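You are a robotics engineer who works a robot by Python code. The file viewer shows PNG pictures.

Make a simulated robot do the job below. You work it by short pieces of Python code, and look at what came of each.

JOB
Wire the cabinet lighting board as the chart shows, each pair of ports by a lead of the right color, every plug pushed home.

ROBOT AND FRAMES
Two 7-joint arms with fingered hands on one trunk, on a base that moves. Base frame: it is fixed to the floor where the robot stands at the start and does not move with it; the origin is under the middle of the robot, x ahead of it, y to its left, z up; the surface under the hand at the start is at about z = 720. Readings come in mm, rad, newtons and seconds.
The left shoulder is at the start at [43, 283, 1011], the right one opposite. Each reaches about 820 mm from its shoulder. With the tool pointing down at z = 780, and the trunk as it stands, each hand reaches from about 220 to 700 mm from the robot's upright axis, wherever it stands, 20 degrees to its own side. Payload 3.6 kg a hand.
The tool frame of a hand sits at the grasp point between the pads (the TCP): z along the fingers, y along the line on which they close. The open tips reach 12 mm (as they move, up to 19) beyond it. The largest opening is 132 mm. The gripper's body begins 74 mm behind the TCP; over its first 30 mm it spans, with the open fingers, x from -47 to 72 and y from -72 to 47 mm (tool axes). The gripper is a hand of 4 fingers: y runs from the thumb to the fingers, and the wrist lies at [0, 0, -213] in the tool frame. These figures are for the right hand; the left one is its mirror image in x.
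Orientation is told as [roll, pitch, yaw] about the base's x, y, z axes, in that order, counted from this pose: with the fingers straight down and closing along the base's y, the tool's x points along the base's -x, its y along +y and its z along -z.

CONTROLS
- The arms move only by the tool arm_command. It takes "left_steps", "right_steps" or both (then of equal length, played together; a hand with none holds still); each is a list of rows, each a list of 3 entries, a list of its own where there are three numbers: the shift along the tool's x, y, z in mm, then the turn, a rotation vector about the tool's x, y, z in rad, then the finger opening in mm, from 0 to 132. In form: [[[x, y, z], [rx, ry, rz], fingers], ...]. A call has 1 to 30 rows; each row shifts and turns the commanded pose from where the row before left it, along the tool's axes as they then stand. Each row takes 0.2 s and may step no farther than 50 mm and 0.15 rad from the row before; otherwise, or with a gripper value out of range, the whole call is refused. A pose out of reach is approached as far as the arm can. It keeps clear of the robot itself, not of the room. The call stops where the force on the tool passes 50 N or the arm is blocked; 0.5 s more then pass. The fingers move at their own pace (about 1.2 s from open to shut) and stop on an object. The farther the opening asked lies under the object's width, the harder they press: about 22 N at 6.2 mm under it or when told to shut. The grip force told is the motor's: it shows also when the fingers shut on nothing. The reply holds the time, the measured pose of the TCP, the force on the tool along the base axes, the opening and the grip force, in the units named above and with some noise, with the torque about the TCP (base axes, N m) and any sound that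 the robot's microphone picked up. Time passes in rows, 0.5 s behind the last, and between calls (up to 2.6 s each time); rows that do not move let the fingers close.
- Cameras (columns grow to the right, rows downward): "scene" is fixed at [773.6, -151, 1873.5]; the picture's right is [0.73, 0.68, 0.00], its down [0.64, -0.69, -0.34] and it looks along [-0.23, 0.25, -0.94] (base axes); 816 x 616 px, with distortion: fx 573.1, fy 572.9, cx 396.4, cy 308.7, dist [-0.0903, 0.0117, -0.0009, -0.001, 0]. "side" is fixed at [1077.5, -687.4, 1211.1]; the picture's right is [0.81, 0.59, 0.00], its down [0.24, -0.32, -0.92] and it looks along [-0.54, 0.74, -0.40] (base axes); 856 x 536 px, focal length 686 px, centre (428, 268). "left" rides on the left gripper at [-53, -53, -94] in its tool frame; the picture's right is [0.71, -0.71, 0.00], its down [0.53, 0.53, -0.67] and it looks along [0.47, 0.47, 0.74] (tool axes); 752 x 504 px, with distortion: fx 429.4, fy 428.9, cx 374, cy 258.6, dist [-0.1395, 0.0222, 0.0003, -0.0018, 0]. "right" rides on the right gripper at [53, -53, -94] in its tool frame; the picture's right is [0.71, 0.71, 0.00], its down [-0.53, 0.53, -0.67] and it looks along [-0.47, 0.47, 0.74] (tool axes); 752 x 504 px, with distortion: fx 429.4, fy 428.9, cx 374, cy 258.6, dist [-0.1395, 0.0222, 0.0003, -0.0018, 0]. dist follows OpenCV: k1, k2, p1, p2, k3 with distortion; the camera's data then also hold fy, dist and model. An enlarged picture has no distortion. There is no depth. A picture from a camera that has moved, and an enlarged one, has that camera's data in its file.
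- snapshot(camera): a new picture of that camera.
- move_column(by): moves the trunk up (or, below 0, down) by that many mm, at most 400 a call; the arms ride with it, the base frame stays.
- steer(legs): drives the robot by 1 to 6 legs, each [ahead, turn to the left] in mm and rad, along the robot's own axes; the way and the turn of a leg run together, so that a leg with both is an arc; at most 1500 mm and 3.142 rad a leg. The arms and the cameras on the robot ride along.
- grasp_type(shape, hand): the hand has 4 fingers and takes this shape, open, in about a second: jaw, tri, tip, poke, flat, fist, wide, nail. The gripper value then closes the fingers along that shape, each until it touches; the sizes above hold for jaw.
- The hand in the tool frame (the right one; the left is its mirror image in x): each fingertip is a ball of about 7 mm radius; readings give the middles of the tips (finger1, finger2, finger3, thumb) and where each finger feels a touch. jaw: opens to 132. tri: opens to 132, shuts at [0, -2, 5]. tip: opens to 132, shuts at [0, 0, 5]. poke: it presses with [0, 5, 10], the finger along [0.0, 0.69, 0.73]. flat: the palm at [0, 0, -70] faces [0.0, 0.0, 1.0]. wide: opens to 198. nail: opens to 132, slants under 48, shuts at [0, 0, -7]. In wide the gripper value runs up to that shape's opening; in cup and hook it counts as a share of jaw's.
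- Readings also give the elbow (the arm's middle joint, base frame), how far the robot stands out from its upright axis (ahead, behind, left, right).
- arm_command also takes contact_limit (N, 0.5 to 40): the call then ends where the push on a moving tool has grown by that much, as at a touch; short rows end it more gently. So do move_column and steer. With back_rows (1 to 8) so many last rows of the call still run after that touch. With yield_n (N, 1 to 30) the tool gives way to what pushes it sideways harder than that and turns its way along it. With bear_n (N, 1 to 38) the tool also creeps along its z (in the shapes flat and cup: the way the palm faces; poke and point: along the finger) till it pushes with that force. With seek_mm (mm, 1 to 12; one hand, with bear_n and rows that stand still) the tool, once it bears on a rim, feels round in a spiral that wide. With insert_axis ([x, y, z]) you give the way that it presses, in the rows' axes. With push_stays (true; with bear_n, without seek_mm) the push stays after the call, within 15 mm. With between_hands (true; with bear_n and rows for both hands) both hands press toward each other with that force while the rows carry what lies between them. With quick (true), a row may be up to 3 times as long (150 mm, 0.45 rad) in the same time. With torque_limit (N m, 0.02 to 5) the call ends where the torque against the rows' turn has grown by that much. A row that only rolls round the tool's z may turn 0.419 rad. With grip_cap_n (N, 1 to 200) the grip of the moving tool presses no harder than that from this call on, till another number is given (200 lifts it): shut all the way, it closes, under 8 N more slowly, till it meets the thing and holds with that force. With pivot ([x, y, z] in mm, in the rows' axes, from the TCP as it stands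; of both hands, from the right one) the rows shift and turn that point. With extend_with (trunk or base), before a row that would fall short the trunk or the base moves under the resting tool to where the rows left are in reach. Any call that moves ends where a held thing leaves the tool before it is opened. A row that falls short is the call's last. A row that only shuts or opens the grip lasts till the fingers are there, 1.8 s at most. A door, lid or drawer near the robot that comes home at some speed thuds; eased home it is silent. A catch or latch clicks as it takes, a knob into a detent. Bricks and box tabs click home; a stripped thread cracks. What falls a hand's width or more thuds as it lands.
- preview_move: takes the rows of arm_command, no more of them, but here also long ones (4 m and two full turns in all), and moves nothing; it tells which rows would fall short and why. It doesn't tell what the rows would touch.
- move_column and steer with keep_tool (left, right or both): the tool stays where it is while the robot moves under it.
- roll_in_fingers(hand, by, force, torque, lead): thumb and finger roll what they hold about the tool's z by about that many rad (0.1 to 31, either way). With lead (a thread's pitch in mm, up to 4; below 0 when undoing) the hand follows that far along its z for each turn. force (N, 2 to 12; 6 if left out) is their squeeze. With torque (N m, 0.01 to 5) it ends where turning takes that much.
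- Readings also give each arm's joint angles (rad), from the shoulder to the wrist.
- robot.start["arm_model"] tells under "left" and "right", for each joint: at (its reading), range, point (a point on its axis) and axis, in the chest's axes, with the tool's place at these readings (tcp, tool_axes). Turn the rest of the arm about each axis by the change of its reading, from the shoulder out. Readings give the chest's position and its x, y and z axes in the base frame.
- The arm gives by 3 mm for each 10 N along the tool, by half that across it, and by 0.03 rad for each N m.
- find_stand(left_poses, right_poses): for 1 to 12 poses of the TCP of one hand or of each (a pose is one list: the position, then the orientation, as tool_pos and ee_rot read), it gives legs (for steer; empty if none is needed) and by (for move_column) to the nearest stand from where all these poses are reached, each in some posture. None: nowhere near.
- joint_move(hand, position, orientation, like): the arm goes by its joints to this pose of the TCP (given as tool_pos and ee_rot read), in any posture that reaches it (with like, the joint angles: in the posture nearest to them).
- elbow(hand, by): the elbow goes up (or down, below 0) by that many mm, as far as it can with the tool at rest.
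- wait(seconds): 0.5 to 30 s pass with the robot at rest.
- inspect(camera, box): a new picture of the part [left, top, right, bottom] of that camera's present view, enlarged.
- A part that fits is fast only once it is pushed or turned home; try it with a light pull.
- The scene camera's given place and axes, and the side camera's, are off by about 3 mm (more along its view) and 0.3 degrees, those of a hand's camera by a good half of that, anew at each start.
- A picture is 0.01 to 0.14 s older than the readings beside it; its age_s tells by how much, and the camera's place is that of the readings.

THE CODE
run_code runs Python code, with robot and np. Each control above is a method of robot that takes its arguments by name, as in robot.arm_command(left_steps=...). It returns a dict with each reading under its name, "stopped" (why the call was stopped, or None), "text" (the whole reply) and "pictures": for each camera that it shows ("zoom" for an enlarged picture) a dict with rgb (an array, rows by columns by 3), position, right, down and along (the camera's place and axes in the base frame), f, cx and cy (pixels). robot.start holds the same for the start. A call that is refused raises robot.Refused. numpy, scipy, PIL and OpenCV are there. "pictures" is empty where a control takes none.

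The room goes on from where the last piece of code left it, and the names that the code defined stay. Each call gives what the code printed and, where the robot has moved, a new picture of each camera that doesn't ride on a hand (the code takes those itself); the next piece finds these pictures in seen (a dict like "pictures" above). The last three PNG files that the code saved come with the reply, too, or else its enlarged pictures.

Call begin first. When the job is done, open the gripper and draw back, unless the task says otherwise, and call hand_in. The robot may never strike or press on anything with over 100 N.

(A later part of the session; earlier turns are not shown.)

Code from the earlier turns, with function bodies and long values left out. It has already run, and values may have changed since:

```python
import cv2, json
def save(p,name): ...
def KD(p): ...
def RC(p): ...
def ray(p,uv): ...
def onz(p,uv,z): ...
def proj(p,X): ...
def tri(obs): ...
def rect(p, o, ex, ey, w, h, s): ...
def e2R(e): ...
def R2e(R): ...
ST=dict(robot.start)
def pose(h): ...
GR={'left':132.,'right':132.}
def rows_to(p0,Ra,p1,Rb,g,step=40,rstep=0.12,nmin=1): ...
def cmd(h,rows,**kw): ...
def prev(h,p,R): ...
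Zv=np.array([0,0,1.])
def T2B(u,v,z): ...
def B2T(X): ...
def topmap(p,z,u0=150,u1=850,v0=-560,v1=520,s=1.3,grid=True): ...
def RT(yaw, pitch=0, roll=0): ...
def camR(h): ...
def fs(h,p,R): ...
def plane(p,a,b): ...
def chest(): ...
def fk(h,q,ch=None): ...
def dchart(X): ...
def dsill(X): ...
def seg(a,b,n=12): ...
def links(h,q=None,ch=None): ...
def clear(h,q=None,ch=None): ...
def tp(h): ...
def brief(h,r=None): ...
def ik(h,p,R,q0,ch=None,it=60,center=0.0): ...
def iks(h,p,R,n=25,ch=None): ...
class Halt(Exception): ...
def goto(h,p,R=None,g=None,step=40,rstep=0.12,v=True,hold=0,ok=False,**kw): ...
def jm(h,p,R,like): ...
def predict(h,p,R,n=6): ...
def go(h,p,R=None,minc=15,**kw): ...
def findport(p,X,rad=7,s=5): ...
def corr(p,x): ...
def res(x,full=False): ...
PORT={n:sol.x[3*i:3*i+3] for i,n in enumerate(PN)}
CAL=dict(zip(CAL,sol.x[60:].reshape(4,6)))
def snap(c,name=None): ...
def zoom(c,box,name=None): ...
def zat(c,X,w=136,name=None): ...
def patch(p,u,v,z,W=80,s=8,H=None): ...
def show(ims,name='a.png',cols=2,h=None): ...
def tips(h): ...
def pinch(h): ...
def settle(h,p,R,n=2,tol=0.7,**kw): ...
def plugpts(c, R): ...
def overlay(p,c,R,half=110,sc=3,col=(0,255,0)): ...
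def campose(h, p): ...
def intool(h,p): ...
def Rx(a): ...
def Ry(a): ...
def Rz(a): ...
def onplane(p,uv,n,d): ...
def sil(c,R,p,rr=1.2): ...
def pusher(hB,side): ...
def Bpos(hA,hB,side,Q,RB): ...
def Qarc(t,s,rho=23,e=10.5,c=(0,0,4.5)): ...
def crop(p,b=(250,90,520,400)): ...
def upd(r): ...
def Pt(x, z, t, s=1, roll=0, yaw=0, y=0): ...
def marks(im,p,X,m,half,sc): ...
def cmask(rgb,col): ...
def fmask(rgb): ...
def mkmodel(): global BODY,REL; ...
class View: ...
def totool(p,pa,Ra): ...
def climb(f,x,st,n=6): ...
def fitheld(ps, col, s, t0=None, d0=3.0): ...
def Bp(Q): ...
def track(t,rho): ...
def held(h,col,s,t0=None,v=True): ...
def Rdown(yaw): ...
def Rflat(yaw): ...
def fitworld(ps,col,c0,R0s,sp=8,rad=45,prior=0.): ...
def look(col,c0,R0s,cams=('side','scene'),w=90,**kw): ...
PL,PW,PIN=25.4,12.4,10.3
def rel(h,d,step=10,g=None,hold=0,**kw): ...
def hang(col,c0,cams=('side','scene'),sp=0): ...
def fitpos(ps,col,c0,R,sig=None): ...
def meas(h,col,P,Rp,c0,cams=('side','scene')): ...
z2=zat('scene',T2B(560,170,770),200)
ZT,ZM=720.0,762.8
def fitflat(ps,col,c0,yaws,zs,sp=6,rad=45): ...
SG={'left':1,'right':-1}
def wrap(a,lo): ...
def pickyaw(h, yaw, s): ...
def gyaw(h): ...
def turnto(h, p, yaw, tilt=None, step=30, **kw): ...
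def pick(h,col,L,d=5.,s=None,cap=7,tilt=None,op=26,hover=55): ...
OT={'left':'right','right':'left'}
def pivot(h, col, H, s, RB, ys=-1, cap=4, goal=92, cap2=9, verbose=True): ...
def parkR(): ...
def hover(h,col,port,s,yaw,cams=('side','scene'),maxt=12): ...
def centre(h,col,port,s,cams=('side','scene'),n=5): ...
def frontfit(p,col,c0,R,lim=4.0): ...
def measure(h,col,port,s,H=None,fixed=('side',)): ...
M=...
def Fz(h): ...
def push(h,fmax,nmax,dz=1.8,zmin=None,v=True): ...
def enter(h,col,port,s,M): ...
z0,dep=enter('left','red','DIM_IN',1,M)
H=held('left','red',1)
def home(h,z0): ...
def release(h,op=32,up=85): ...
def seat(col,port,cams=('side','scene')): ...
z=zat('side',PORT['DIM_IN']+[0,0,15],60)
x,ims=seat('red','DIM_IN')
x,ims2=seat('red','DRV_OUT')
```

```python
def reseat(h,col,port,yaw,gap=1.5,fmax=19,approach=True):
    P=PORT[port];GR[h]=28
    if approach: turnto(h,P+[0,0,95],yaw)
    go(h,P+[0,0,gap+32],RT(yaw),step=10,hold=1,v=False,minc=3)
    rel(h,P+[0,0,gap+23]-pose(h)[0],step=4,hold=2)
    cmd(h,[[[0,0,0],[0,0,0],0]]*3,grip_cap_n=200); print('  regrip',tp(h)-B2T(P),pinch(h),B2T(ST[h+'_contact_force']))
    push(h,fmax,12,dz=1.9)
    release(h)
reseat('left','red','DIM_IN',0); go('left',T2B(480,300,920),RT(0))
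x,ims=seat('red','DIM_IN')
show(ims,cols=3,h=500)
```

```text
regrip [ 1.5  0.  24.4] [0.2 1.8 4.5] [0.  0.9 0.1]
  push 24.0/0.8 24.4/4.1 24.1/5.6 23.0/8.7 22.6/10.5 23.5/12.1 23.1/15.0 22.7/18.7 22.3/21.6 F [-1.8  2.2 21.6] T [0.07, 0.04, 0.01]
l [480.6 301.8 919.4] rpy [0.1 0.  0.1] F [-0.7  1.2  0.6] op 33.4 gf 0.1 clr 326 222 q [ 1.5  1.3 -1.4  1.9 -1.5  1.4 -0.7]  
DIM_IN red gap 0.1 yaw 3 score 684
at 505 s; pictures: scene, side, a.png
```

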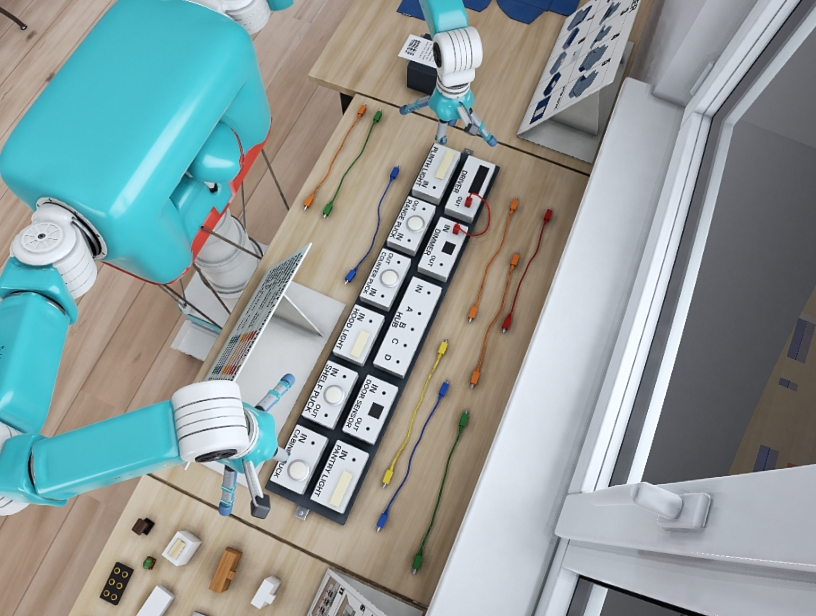

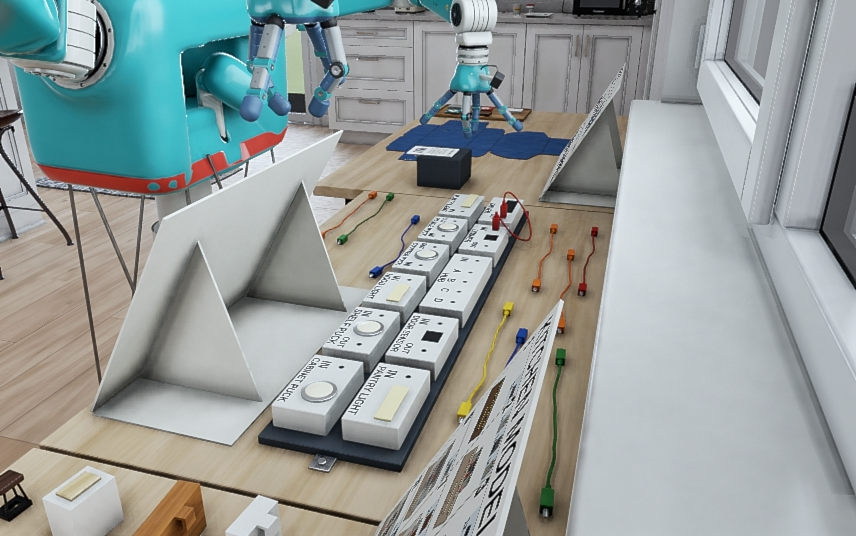

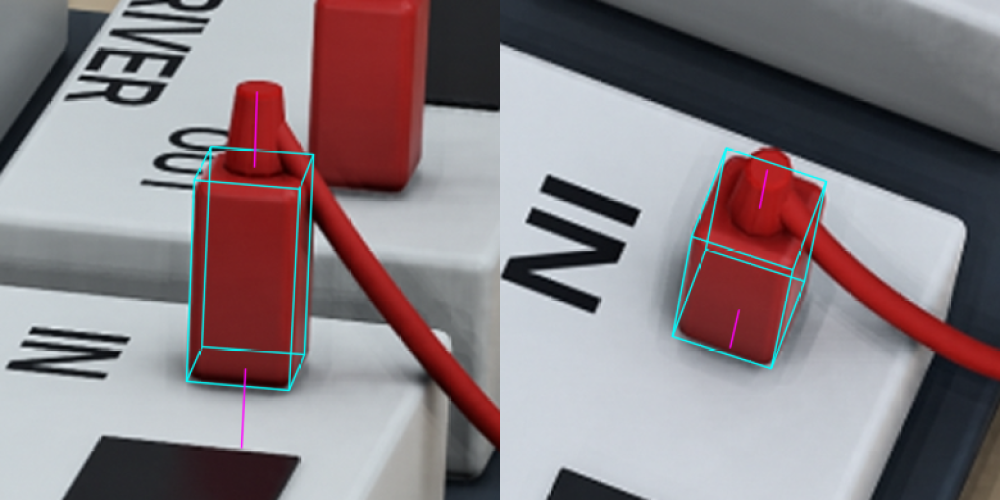

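```python
DONE={'DRV_OUT':'red','DIM_IN':'red'}
import pickle
def ckpt(): pickle.dump(dict(PORT=PORT,CAL=CAL,DONE=DONE),open('state.pkl','wb'))
ckpt()
c0=T2B(230,413,726)
L=fitflat([zat('scene',c0,90),zat('side',c0,90)],'orange',c0,[80,90,100],ZT)
print(predict('left',L['c']+[0,0,10],RT(-90)))
H=pick('left','orange',L)
go('left',T2B(270,330,880),RT(-90),step=25,v=False)
go('left',T2B(340,280,1060),RT(-60),step=25,v=False)
go('left',T2B(520,330,1090),RT(0),step=20,hold=8)
H2=held('left','orange',1)
z=zat('side',T2B(540,330,900),400);z2=zat('scene',T2B(540,330,830),200)
show(L['ims']+H['ims']+[z,z2],cols=4,h=400)
```

```text
flat [228.3 411.3 726.2] yaw 88.8 755
([295, 275], np.float64(0.0002963489699171964), array([ 0.9,  1.7, -1.8,  2.4, -2.3,  0.8, -2. ]))
flat [227.4 412.8 726.2] yaw 88.8 400
flat [227.7 413.6 726.2] yaw 90.0 446
STOP stopped in row 6 (left hand): the force on the tool changed by as much as was asked; the c
touch at 12.600000000000023
held [ 5.5 -0.5  2.2  0.5 -4.1  0.2] tip [28.5  0.6  5.1] 304 op 8.8 [  0.   10.9   4.8   0.2 -10.    5.5]
l [239.4 388.9 790. ] rpy [ -0.7   0.  -90.9] F [ 0.   0.  -0.3] op 8.8 gf 6.8 clr 381 488 q [ 1.7  1.8 -2.5  2.5 -2.1  0.8 -2. ]  SHORT
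Traceback (most recent call last):
  File "code65", line 10, in <module>
    go('left',T2B(270,330,880),RT(-90),step=25,v=False)
    ~~^^^^^^^^^^^^^^^^^^^^^^^^^^^^^^^^^^^^^^^^^^^^^^^^^
  File "code20", line 13, in go
    return goto(h,p,R,**kw)
  File "code18", line 13, in goto
    if bad: raise Halt(r['text'][-500:])
            ^^^^^^^^^^^^^^^^^^^^^^^^^^^^
Halt: , -0.1, -4.6], [0.0, 16.7, 4.4], [-94.2, 0.0, -9.1], [0.0, -17.1, 4.3]]
right_joint angles: [1.604, 1.466, -1.141, 1.724, 1.895, -1.817, -2.473]
right_elbow: [407.6, -438.4, 1224.9]
left joints allow a turn about the tool's z of: [0.873, -5.061]
trunk travel left (down, up): [-392.0, 284.0]
robot x, y, heading: [40.4, -2.6, 0.348]
stands out: [514.0, 260.0, 651.0, 605.0]
chest position: [45.6, 0.4, 1113.9]
chest axes: [[0.9403, 0.3378, -0.0424], [-0.3381, 0.9411, 0.0001], [0.04, 0.0143, 0.9991]]
at 518 s; pictures: scene, side, 615_zoom.png, 616_zoom.png
```

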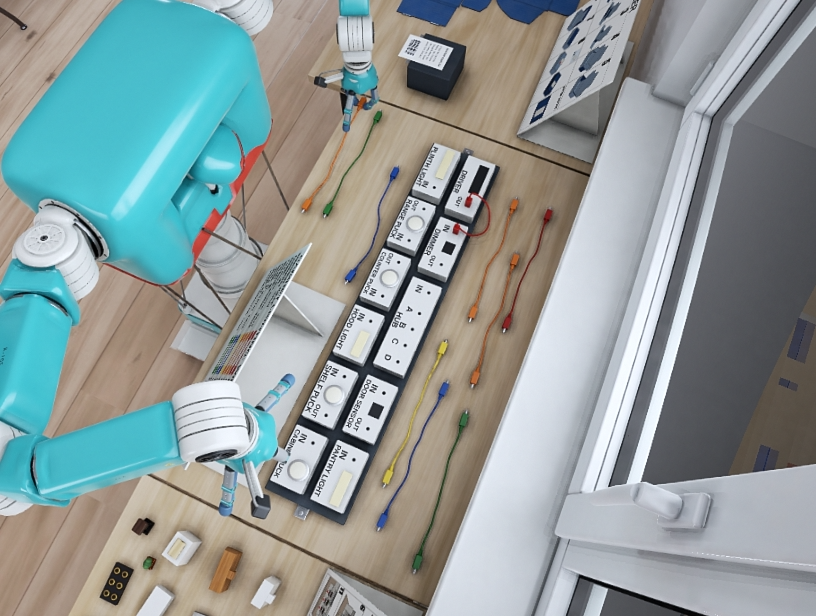

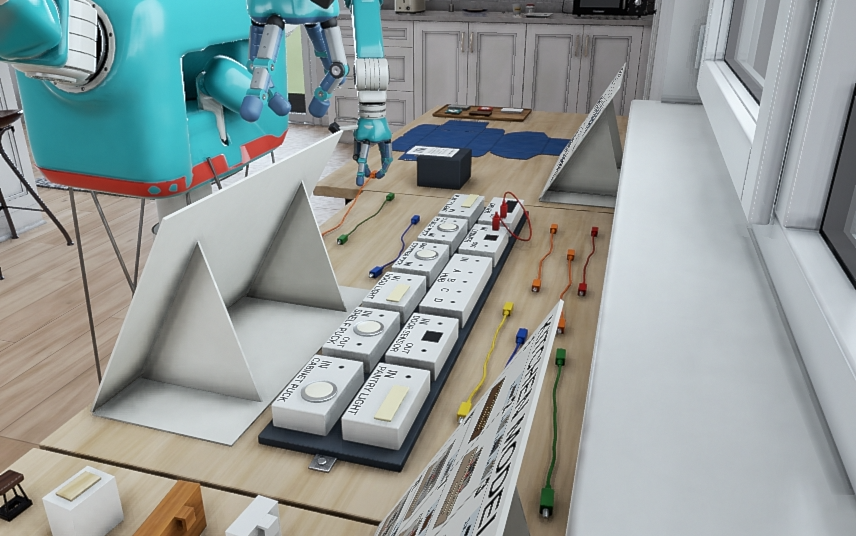

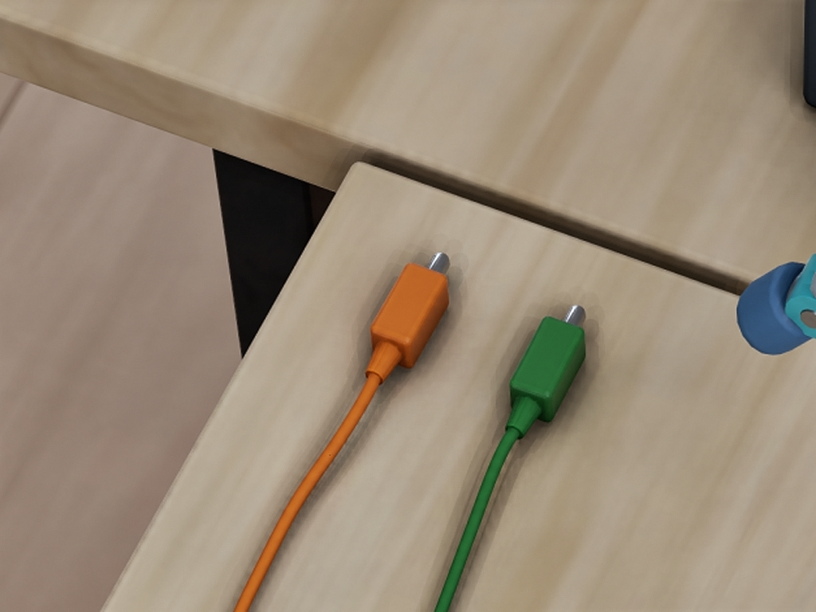

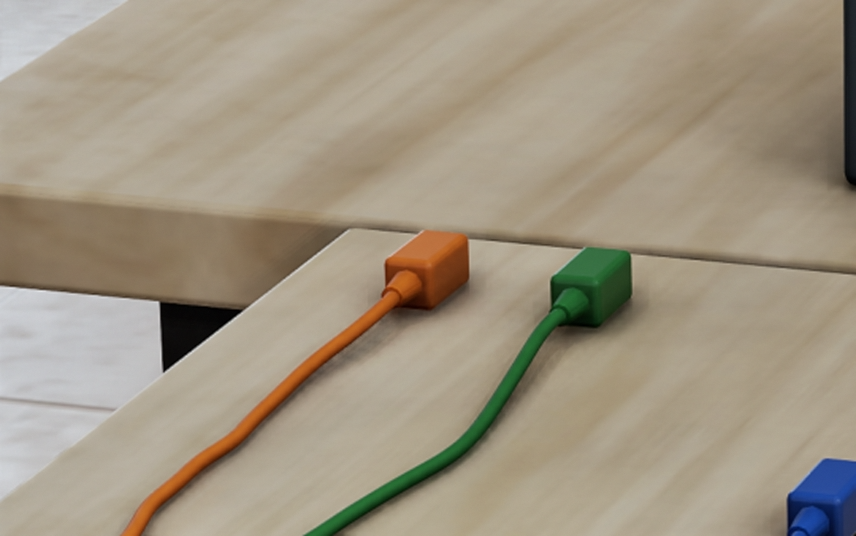

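```python
go('left',T2B(330,360,850),RT(-90),step=20,v=False)
go('left',T2B(390,290,960),RT(-70),step=20,v=False)
go('left',T2B(410,270,1060),RT(-50),step=20,v=False)
go('left',T2B(520,330,1090),RT(0),step=15,hold=8)
H2=held('left','orange',1)
z=zat('side',T2B(540,330,900),400);z2=zat('scene',T2B(540,330,830),200)
show(H2['ims']+[z,z2],cols=3,h=400)
```

```text
l [ 519.   330.4 1089.8] rpy [-0.2  0.1  0.1] F [ 0.3 -0.4 -0.1] op 8.8 gf 7.2 clr 392 265 q [ 2.2  1.3 -1.9  1.5 -1.   1.5 -1. ]  
held [ 5.4 -0.4 -4.7  0.4 -5.3 -0.1] tip [28.3  0.3  1.8] 315 op 8.8 [  0.   10.9   4.8   0.2 -10.    5.5]
at 528 s; pictures: scene, side, a.png
```

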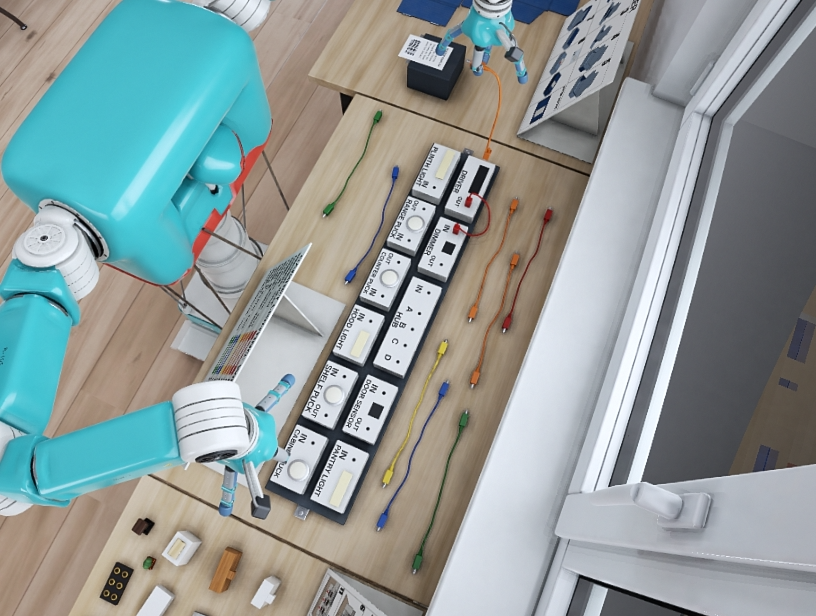

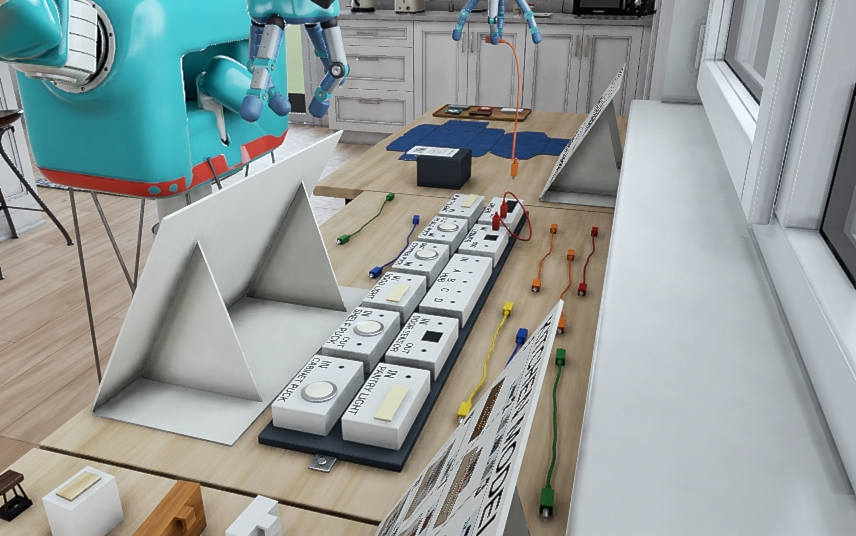

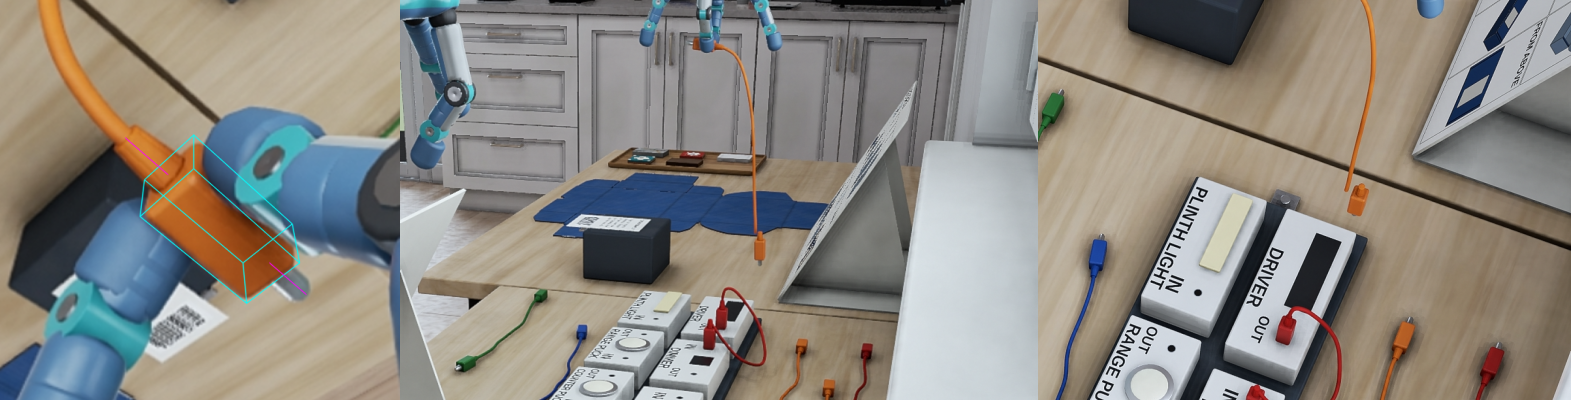

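```python
def lay(h,col,spot,zs,to,Rto,off=None,cams=('side','scene')):
    upd(robot.wait(seconds=5));pa,Ra=pose(h)
    g=pa-SG[h]*Ra[:,0]*40-[0,0,240] if off is None else pa+off
    F=look(col,g,[Rdown(y) for y in(0,45)],cams=cams,w=130,sp=12,rad=55,prior=2.) if cams else dict(score=0)
    tip=F['tip'] if F['score']>450 else g-[0,0,23]
    print('  hang offset',B2T(tip-pa))
    d=np.array([spot[0],spot[1],0])-tip*[1,1,0]
    rel(h,d,step=6); upd(robot.wait(seconds=2.5))
    rel(h,[0,0,zs-tip[2]-4],step=10)
    p1=pose(h)[0];dv=(to-p1)*[1,1,0];n=np.linalg.norm(dv)
    go(h,p1+dv/n*min(n,70)+[0,0,-45],Ra,step=10,v=False)
    go(h,to,Rto,step=14,hold=1,v=False)
def bringR(): go('right',T2B(560,-300,1080),RT(90),v=False);go('right',T2B(560,-160,920),RT(90),v=False)
lay('left','orange',T2B(548,345,0),ZM,T2B(480,195,860),RT(0)@Rx(40))
bringR()
H=held('left','orange',1)
H=pivot('left','orange',H,1,RT(90))
parkR()
show(H['seq'],cols=6,h=260)
```

```text
plug c [574.  332.6 835.4] tip [573.4 332.6 812.4] axis [  -3.   -0. -100.] 753
  hang offset [  54.3    2.2 -277.3]
held [ 5.7 -0.3 -0.1  0.5 -4.   1.4] tip [28.7  1.1  4.1] 306 op 8.8 [  0.   10.9   4.8   0.2 -10.    5.5]
  4 [ 2.5 -0.3  6.4  0.9 -5.3  3.4] 226 op 7.8 F 0.3 [-94.2  -9.1]
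 22 [ 2.6  0.5 19.3  0.7 -0.2  5.5] 204 op 8.7 F 2.5 [-96.9 -10.5]
 40 [ 0.1  0.  50.7  0.5 -0.3  1.3] 126 op 8.8 F 0.3 [-94.6  -7. ]
 58 [-9.8  0.3 63.8  0.7 -1.3 -0.8] 143 op 8.6 F 1.1 [-94.9  -7.8]
 76 [-16.8   0.9  67.6   0.5  -2.1  -1.8] 172 op 8.6 F 3.2 [-94.9  -7.8]
 94 [-12.1   0.3  64.2   0.6  -2.3  -0.8] 150 op 8.8 F 3.5 [-98.8 -12.7]
112 [-11.8   0.4  64.5   0.5  -2.4  -0.6] 148 op 8.7 F 5.5 [-102.6  -16.9]
Traceback (most recent call last):
  File "code67", line 18, in <module>
    H=pivot('left','orange',H,1,RT(90))
  File "code59", line 22, in pivot
    if tc-t>48 or ST[h+'_opening']<2.5: show(ims,cols=5,h=330); raise Halt('pivot lost')
                                                                ^^^^^^^^^^^^^^^^^^^^^^^^
Halt: pivot lost
at 564 s; pictures: scene, side, a.png
```

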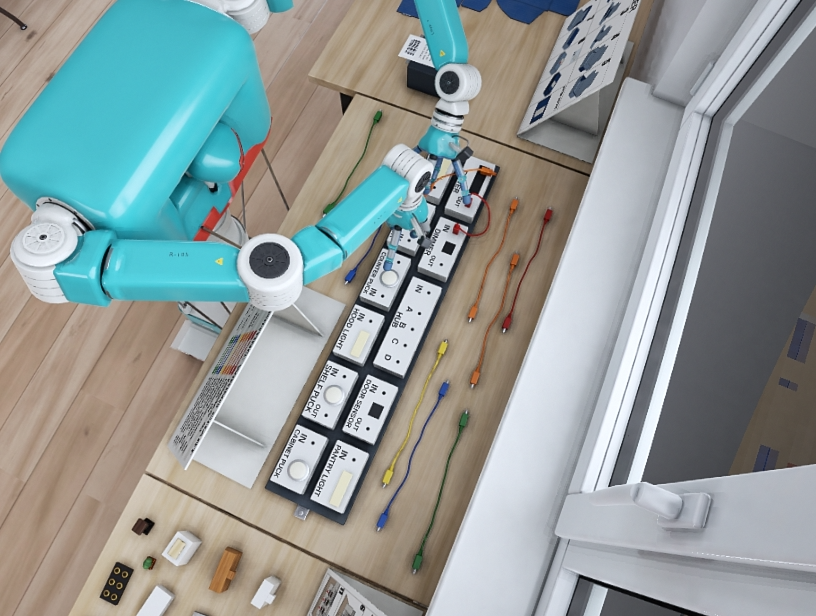

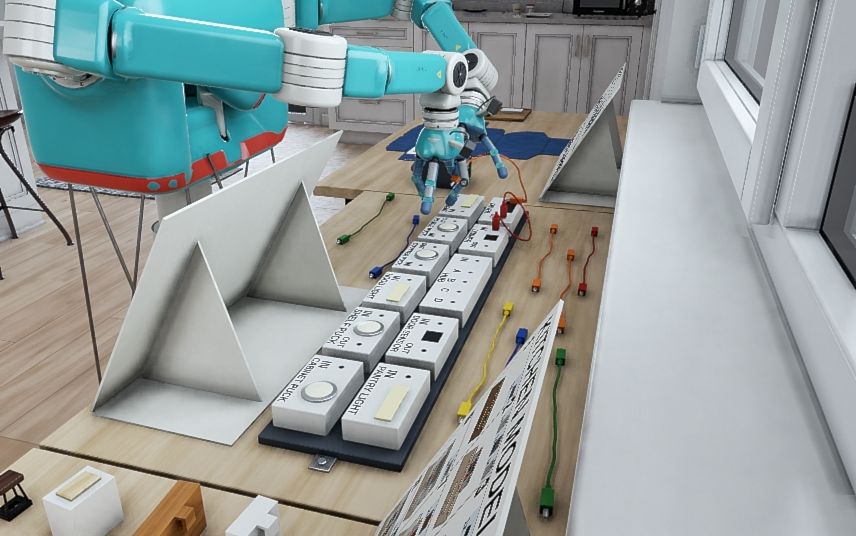

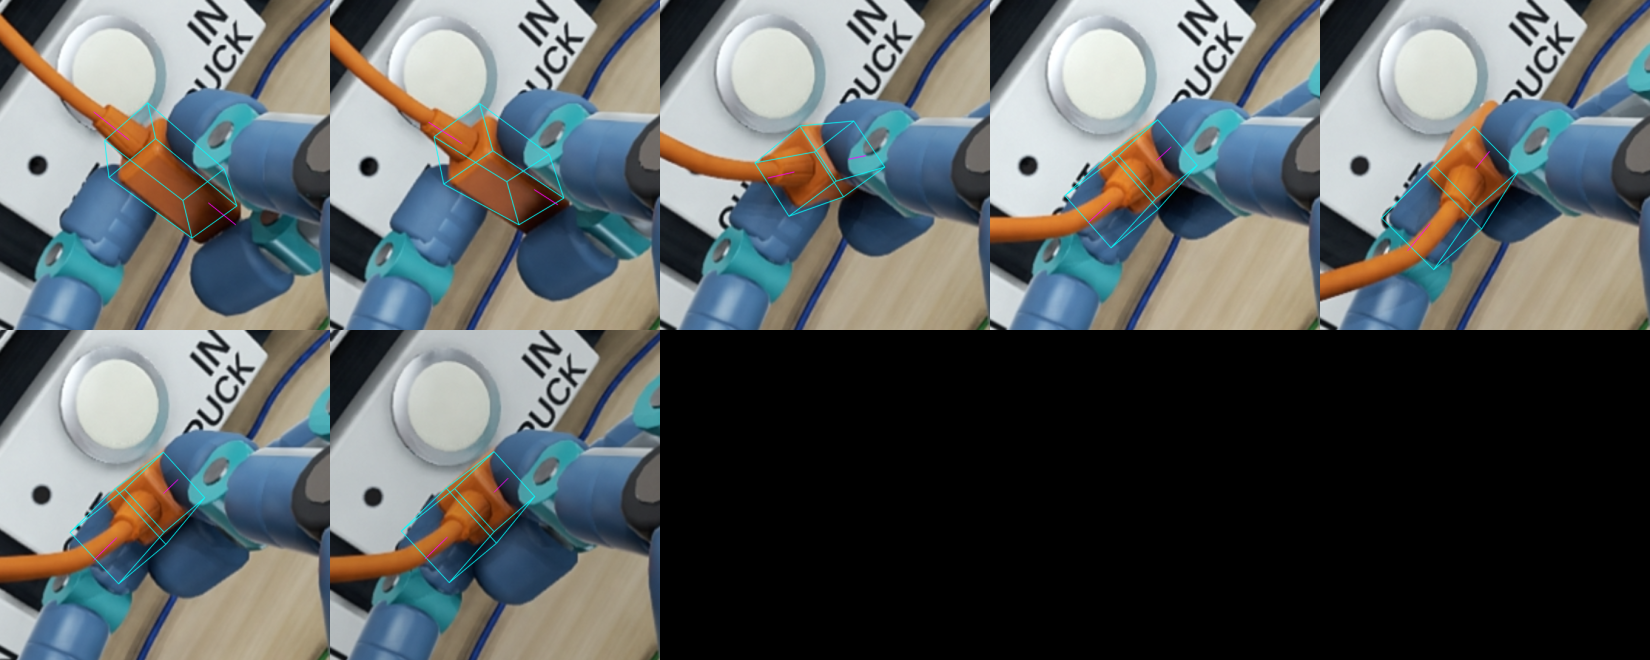

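```python
pa,Ra=pose('left')
rel('right',Ra@np.array([22,0,6.]),step=4,hold=1); brief('right')
FZ=0.5
AB={'left':[5.,3.8],'right':[5.,3.8]}
def cmask(rgb,col):
    hsv=cv2.cvtColor(cv2.GaussianBlur(rgb,(3,3),0.6),cv2.COLOR_RGB2HSV).astype(int);H,S,Vv=hsv[...,0],hsv[...,1],hsv[...,2]
    if col=='red': m=((H<5)|(H>170))&(S>110)&(Vv>30)
    if col=='orange': m=((H>=5)&(H<=18)&(S>150)&(Vv>35))|((H>=5)&(H<=13)&(S>115)&(Vv>35))
    if col=='yellow': m=(H>=21)&(H<=34)&(S>125)&(Vv>40)
    if col=='green': m=(H>=48)&(H<=79)&(S>70)&(Vv>20)
    if col=='blue': m=(H>=109)&(H<=122)&(S>150)&(Vv>30)
    return m
def fitheld(ps,col,s,t0=None,ab=(5.,3.8),wa=1.5):
    Vs=[View(p,col,np.array([0,0,4.])) for p in ps]
    def ps_(x):
        _,R=Pt(0,0,x[2],s,x[4],x[5]); t=np.radians(x[2])
        return np.array([0,x[3],FZ])+x[0]*np.array([s*np.cos(t),0,np.sin(t)])+x[1]*np.array([-s*np.sin(t),0,np.cos(t)]),R
    def f(x):
        c,R=ps_(x); return sum(v.score(c,R) for v in Vs)-2*(x[3]/0.7)**2-1.5*(x[4]/6)**2-1.5*(x[5]/2.5)**2-wa*(x[0]-ab[0])**2-wa*(x[1]-ab[1])**2
    ts=np.arange(-10,125,8) if t0 is None else t0+np.array([-16,-8,0,8,16])
    c=sorted([([ab[0],ab[1],t,0,0,0]) for t in ts],key=lambda x:-f(np.array(x,float)))[:2]
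    x,b=max([climb(f,x0,[1.2,1.2,5,0.7,5,2],5) for x0 in c],key=lambda a:a[1])
    c,R=ps_(x)
    return dict(x=x,c=c,R=R,tip=c+R[:,0]*(PL/2+PIN),score=b,ims=[v.draw(c,R) for v in Vs])
def held(h,col,s,t0=None,v=True,wa=1.5):
    p=snap(h);F=fitheld([intool(h,p)],col,s,t0,AB[h],wa)
    if v: print('held',F['x'],'tip',F['tip'],int(F['score']),'op',ST[h+'_opening'])
    return F
def pivot(h,col,H,s,RB,ys=-1,cap=4,goal=90,cap2=9,verbose=True,near=False):
    b=OT[h];pa,Ra=pose(h)
    side=1 if (RB[:,0]@Ra[:,1])*(-ys)>0 else -1
    PBv=np.array([93.*side,0,-6.5])-5*np.array([0.64*side,0,0.77])
    Bq=lambda Q:pa+Ra@np.array(Q,float)-RB@PBv
    a,bb=AB[h];t=H['x'][2]
    rho=a+PL/2+4.5
    arc=lambda t,dr=0,de=0:Qarc(t,s,rho+dr,8.5-bb+de,(0,0,FZ))
    q0=arc(t-12,3,6)
    if t<25: q0=np.array([s*max(29,a+24),0,-14+t*0.4])
    if not near: go(b,Bq(q0+[s*3,ys*65,0]),RB,step=30,v=False)
    go(b,Bq(q0),RB,step=10,v=False,contact_limit=6)
    cmd(h,[[[0,0,0],[0,0,0],0]],grip_cap_n=cap)
    ims=[];tc=t+5;cur=pose(b)[0];log=[]
    for k in range(16):
        tgt=Bq(arc(tc)); rel(b,tgt-cur,step=3,hold=1);cur=tgt
        H=held(h,col,s,None,v=False);ims.append(H['ims'][0]);t=H['x'][2];Fb=np.linalg.norm(ST[b+'_contact_force'])
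        log.append('%d:%d(%.0fN)'%(tc,t,Fb))
        if t>goal-3: break
        if tc-t>45 or ST[h+'_opening']<2.5 or Fb>4.5: print(log);show(ims,cols=5,h=330); raise Halt('pivot lost')
        tc+=min(18,max(4,(goal-t)*0.7))
    print('  pivot',' '.join(log))
    cmd(h,[[[0,0,0],[0,0,0],0]]*2,grip_cap_n=cap2)
    tgt=Bq([s*26,ys*5,33]); rel(b,tgt-cur,step=4);cur=tgt
    tgt=Bq([s*26,ys*60,15]); rel(b,tgt-cur,step=20)
    H=held(h,col,s);H['seq']=ims+H['ims'];return H
AB['left']=[5.5,3.6]
H=held('left','orange',1)
H=pivot('left','orange',H,1,RT(90),near=True)
parkR()
show(H['seq'],cols=6,h=300)
```

```text
r [455.5  93.8 835.3] rpy [ 0.2  0.1 90. ] F [-0.3  0.1 -0.5] op 20.4 gf 0.1 clr 42 238 q [ 1.5  0.  -1.4  1.1  1.4 -1.5 -1.8]  
held [ 4.7  2.9 63.1  0.8  0.3 -0.8] tip [ 9.9  0.7 26.5] 149 op 6.4
  pivot 68:77(1N) 77:87(1N)
held [ 5.6  1.8 89.8 -0.8  0.6 -0. ] tip [-1.7 -0.8 29.1] 204 op 6.4
at 580 s; pictures: scene, side, a.png
```

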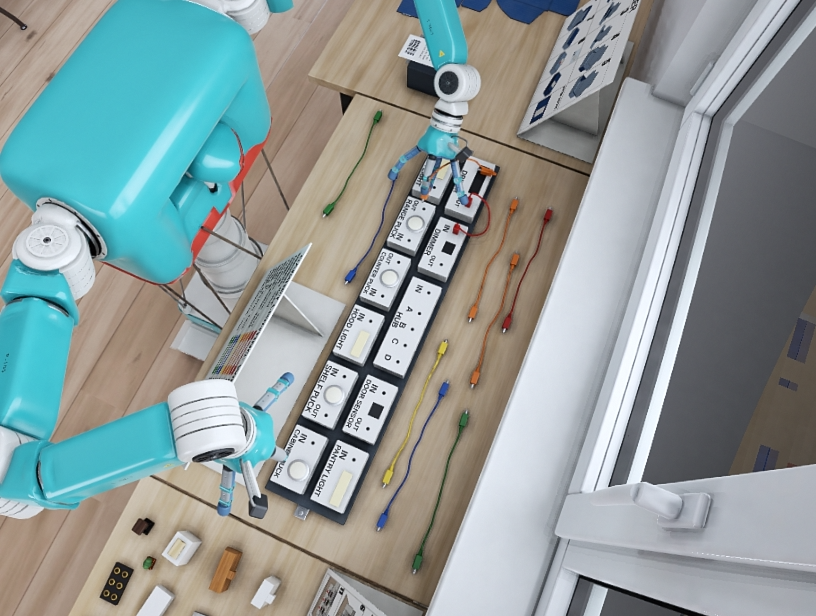

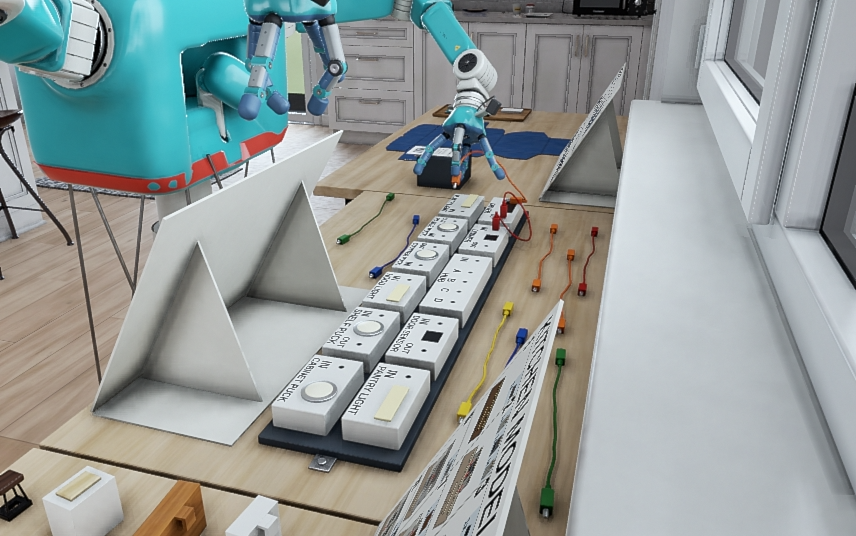

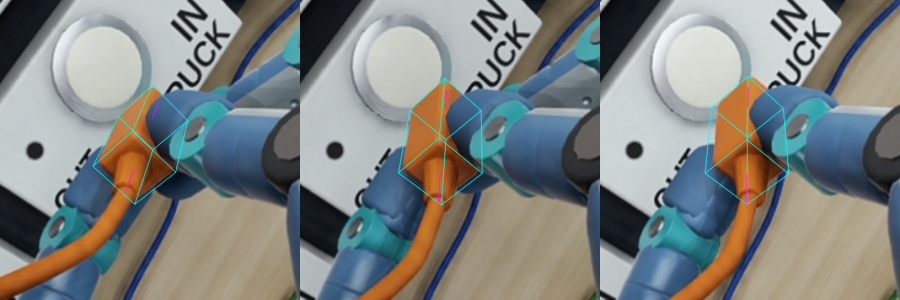

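```python
def fingerpts(op=28):
    P=[];o=op/2+7
    for sg in(1,-1):
        for tip in[(76,4),(94,-7)]:
            pl=np.array([(35,-75),((35+tip[0])/2-3,-43),(tip[0]-(6 if tip[0]<80 else 14),tip[1]-18),tip],float)
            for a,b in zip(pl,pl[1:]): P+=[(sg*x,0,z) for x,z in seg(a,b,6)]
        pl=np.array([(35,-75),(o+28,-35),(o+11,-12),(o,4.5)],float)
        for a,b in zip(pl,pl[1:]): P+=[(0,sg*x,z) for x,z in seg(a,b,6)]
    return np.array(P)
FP=fingerpts()
def plugclear(p,R,skip=()):
    X=p+FP@R.T;m=99
    for n in DONE:
        if n in skip: continue
        dz=np.maximum(X[:,2]-797,0);m=min(m,np.hypot(np.linalg.norm(X[:,:2]-PORT[n][:2],axis=1),dz).min()-9.5-7.5)
    return m
def yawscan(port): print(port,' '.join('%d:%d'%(y,plugclear(PORT[port]+[0,0,19],RT(y),(port,))) for y in range(-90,90,10)))
def measure(h,col,port,s,fixed=('side',)):
    P=PORT[port];p=snap(h);H=fitheld([intool(h,p)],col,s,90,AB[h],0.7)
    pa,Ra=pose(h);Rp=Ra@H['R'];tipT=np.array([H['tip'][0],0,H['tip'][2]+0.8]);e0=pa+Ra@tipT-P
    Am=[np.diag([1/1.,1/1.,1/1.7])];bm=[Am[0]@e0];txt='pose %s'%B2T(e0);ims=list(H['ims'])
    f=findport(p,P,rad=4) if e0[2]>11 else None
    if f is not None and 5.6<f[2]<7.8:
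        pc,Rc=campose(h,p);eh=pc+Rc@H['tip']-f[1]
        d=P-p['position'];d/=np.linalg.norm(d);a=np.cross(d,Zv);a/=np.linalg.norm(a);b=np.cross(a,d)
        Am.append(np.array([a/0.5,b/1.2]));bm.append(Am[-1]@eh);txt+=' hand %.1f'%(a@(eh-e0))
    for c in fixed:
        z=zat(c,P+e0+[0,0,10],70) if c in('side','scene') else snap(c)
        a,b,x,fr,bad,im=frontfit(z,col,P+e0-Rp[:,0]*(PL/2+PIN),Rp);ims.append(im);txt+=' %s %s %.2f %.2f'%(c,x,fr,bad)
        if fr>0.4 and bad<0.12 and np.abs(x).max()<3.6:
            Am.append(np.array([a/0.35,b/0.8]));bm.append(Am[-1]@(e0+a*x[0]+b*x[1]))
        else: txt+=' (rejected)'
    e=np.linalg.lstsq(np.vstack(Am),np.concatenate(bm),rcond=None)[0]
    print('  e',B2T(e),'|',txt,'| t %.0f'%H['x'][2],'ax',np.round(B2T(Rp[:,0])[:2]*57))
    return dict(e=e,ims=ims,H=H)
def hover(h,col,port,s,yaw,fixed=('side',),maxt=8,via=75):
    P=PORT[port];H=held(h,col,s,90,v=False)
    for k in range(2):
        t=H['x'][2]; a=np.clip((90-t),-maxt,maxt); Rh=RT(yaw)@Ry(-s*a)
        tipT=np.array([H['tip'][0],0,H['tip'][2]+0.8])
        if k==0: turnto(h,P+[0,0,via]-Rh@tipT,yaw,Ry(-s*a),step=20); H=held(h,col,s,90)
    go(h,P+[0,0,17]-Rh@tipT,Rh,step=10,hold=2,v=False,minc=3)
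    for it in range(4):
        M=measure(h,col,port,s,fixed)
        if np.hypot(*M['e'][:2])<0.7 or it==3: break
        rel(h,-M['e']*[0.8,0.8,0],hold=2)
    return M
yawscan('RNG_OUT')
M=hover('left','orange','RNG_OUT',1,10)
show(M['ims'])
```

```text
RNG_OUT -90:30 -80:36 -70:36 -60:35 -50:31 -40:18 -30:3 -20:-11 -10:-7 0:8 10:15 20:0 30:-13 40:0 50:17 60:29 70:27 80:27
held [ 5.8  1.9 87.1 -0.7 -5.1 -0.7] tip [-0.5 -0.7 29.4] 183 op 6.7
  e [-3.2 -2.7 13.3] | pose [-3.  -1.7 15.8] hand -1.1 side [-0.5 -3.2] 0.84 0.00 | t 87 ax [-0. -0.]
  e [ 0.5 -0.5 16.9] | pose [ 0.3  0.3 17.8] hand -0.7 side [-0.8 -4. ] 0.83 0.00 (rejected) | t 86 ax [-1. -0.]
at 590 s; pictures: scene, side, a.png
```

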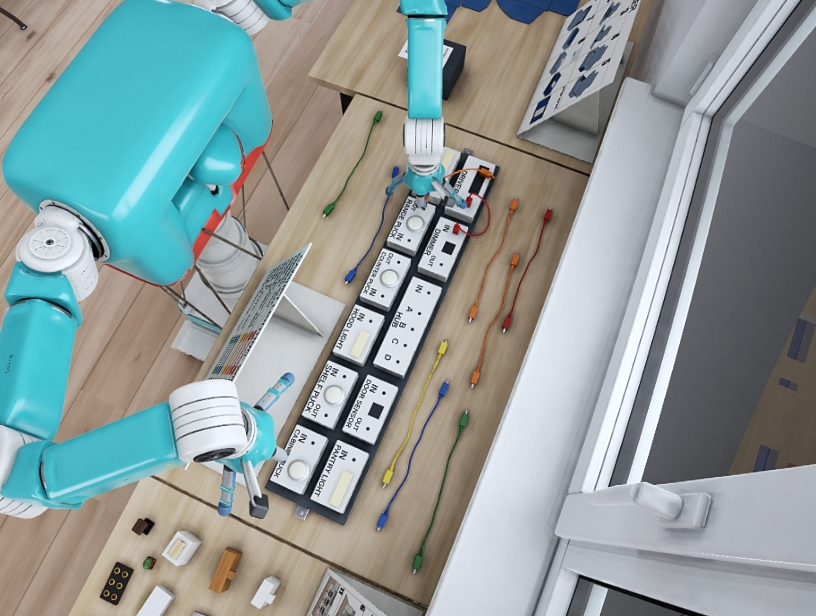

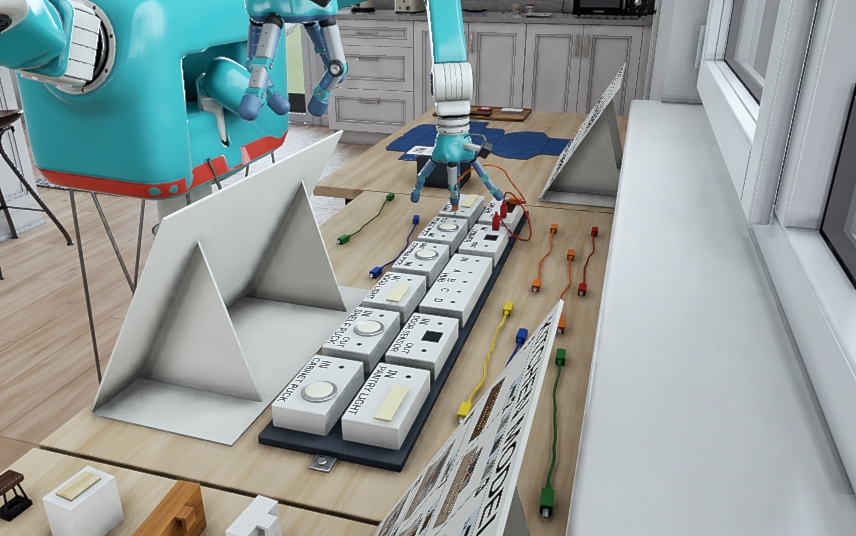

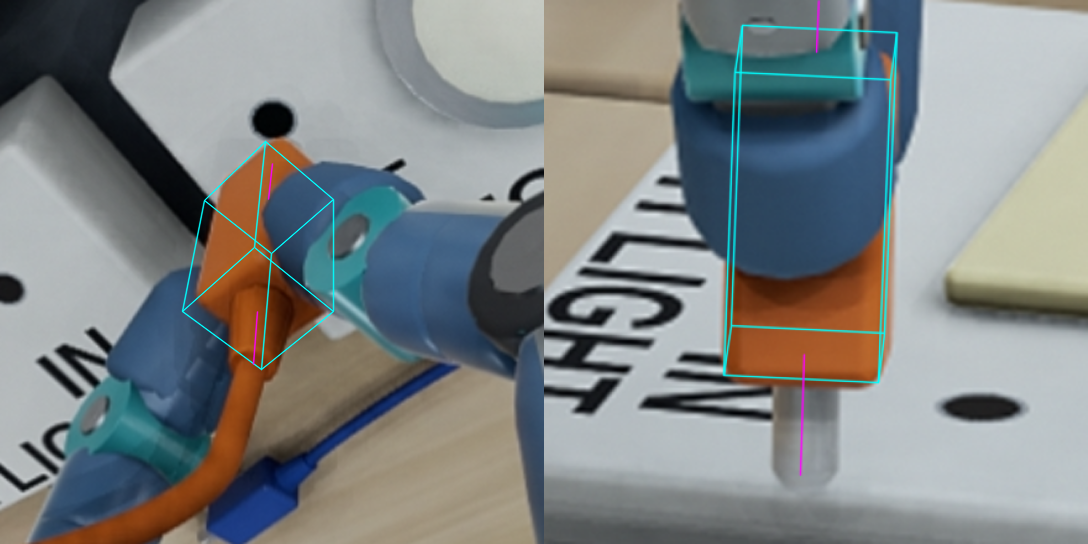

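```python
def measure(h,col,port,s,fixed=('side',)):
    P=PORT[port];p=snap(h);pa,Ra=pose(h);zs={}
    for rep in range(2):
        H=fitheld([intool(h,p)],col,s,90,AB[h],1.0)
        Rp=Ra@H['R'];tipT=np.array([H['tip'][0],0,H['tip'][2]+0.3]);e0=pa+Ra@tipT-P
        Am=[np.diag([1/1.,1/1.,1/1.7])];bm=[Am[0]@e0];txt='pose %s'%B2T(e0);ims=list(H['ims']);redo=False
        f=findport(p,P,rad=4) if e0[2]>11 else None
        if f is not None and 5.6<f[2]<7.8:
            pc,Rc=campose(h,p);eh=pc+Rc@H['tip']-f[1]
            d=P-p['position'];d/=np.linalg.norm(d);a=np.cross(d,Zv);a/=np.linalg.norm(a);b=np.cross(a,d)
            Am.append(np.array([a/0.5,b/1.2]));bm.append(Am[-1]@eh);txt+=' hand %.1f'%(a@(eh-e0))
        for c in fixed:
            if c not in zs: zs[c]=zat(c,P+e0+[0,0,10],70) if c in('side','scene') else snap(c)
            a,b,x,fr,bad,im=frontfit(zs[c],col,P+e0-Rp[:,0]*(PL/2+PIN),Rp,lim=6);ims.append(im);txt+=' %s %s %.2f %.2f'%(c,x,fr,bad)
            if fr>0.4 and bad<0.12 and abs(x[0])<3.3 and abs(x[1])<5.8:
                Am.append(np.array([a/0.35,b/0.8]));bm.append(Am[-1]@(e0+a*x[0]+b*x[1]))
                if rep==0 and abs(x[1])>1.8 and b[2]>0.6 and not redo: AB[h]=[H['x'][0]-0.85*x[1]/b[2],H['x'][1]];redo=True
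            else: txt+=' (rejected)'
        if not redo: break
    e=np.linalg.lstsq(np.vstack(Am),np.concatenate(bm),rcond=None)[0]
    print('  e',B2T(e),'|',txt,'|',H['x'][:3],'ax',np.round(B2T(Rp[:,0])[:2]*57))
    return dict(e=e,ims=ims,H=H)
def centre(h,col,port,s,fixed=('side',),hz=17):
    for it in range(5):
        M=measure(h,col,port,s,fixed)
        if (np.hypot(*M['e'][:2])<0.7 and M['e'][2]>12) or it==4: break
        rel(h,-M['e']*[0.8,0.8,0]+[0,0,(hz-M['e'][2]) if M['e'][2]<14 else 0],hold=2)
    return M
def hover(h,col,port,s,yaw,fixed=('side',),maxt=8,via=75):
    P=PORT[port];H=held(h,col,s,90,v=False)
    for k in range(2):
        t=H['x'][2]; a=np.clip((90-t),-maxt,maxt); Rh=RT(yaw)@Ry(-s*a)
        tipT=np.array([H['tip'][0],0,H['tip'][2]+0.5])
        if k==0: turnto(h,P+[0,0,via]-Rh@tipT,yaw,Ry(-s*a),step=20); H=held(h,col,s,90,v=False)
    go(h,P+[0,0,18]-Rh@tipT,Rh,step=10,hold=2,v=False,minc=3)
    return centre(h,col,port,s,fixed)
def finish(h,col,port,yaw,z0):
    dep=z0-tp(h)[2]
    if dep<3.3: raise Halt('not in the hole? depth %.1f'%dep)
    if dep<5: push(h,8.5,3,dz=1.5,zmin=z0-6); dep=z0-tp(h)[2]
    release(h,op=28,up=3)
    reseat(h,col,port,yaw,gap=max(0,PIN-dep),approach=False)
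    DONE[port]=col;ckpt()
M=centre('left','orange','RNG_OUT',1)
z0,dep=enter('left','orange','RNG_OUT',1,M)
z=zat('side',PORT['RNG_OUT']+[0,0,15],60)
finish('left','orange','RNG_OUT',10,z0)
go('left',T2B(430,330,930),RT(0),v=False)
x,ims=seat('orange','RNG_OUT')
show(M['ims']+[z]+ims+[zat('scene',T2B(520,280,770),160)],cols=3,h=380)
```

```text
e [-0.5 -0.5 13.3] | pose [-0.9  0.1 15.2] hand -0.4 side [ 0.4 -2.4] 0.87 0.01 | [ 9.   1.1 86.5] ax [-1. -0.]
  push 34.9/-0.5 33.0/-0.4 32.3/0.1 32.2/3.3 31.8/6.1 F [-0.6  1.9  6.1] T [0.01, 0.0, 0.02]
  depth about 2.9
Traceback (most recent call last):
  File "code70", line 48, in <module>
    finish('left','orange','RNG_OUT',10,z0)
    ~~~~~~^^^^^^^^^^^^^^^^^^^^^^^^^^^^^^^^^
  File "code70", line 40, in finish
    if dep<3.3: raise Halt('not in the hole? depth %.1f'%dep)
                ^^^^^^^^^^^^^^^^^^^^^^^^^^^^^^^^^^^^^^^^^^^^^
Halt: not in the hole? depth 2.9
at 601 s; pictures: scene, side, 694_zoom.png, 702_zoom.png
```

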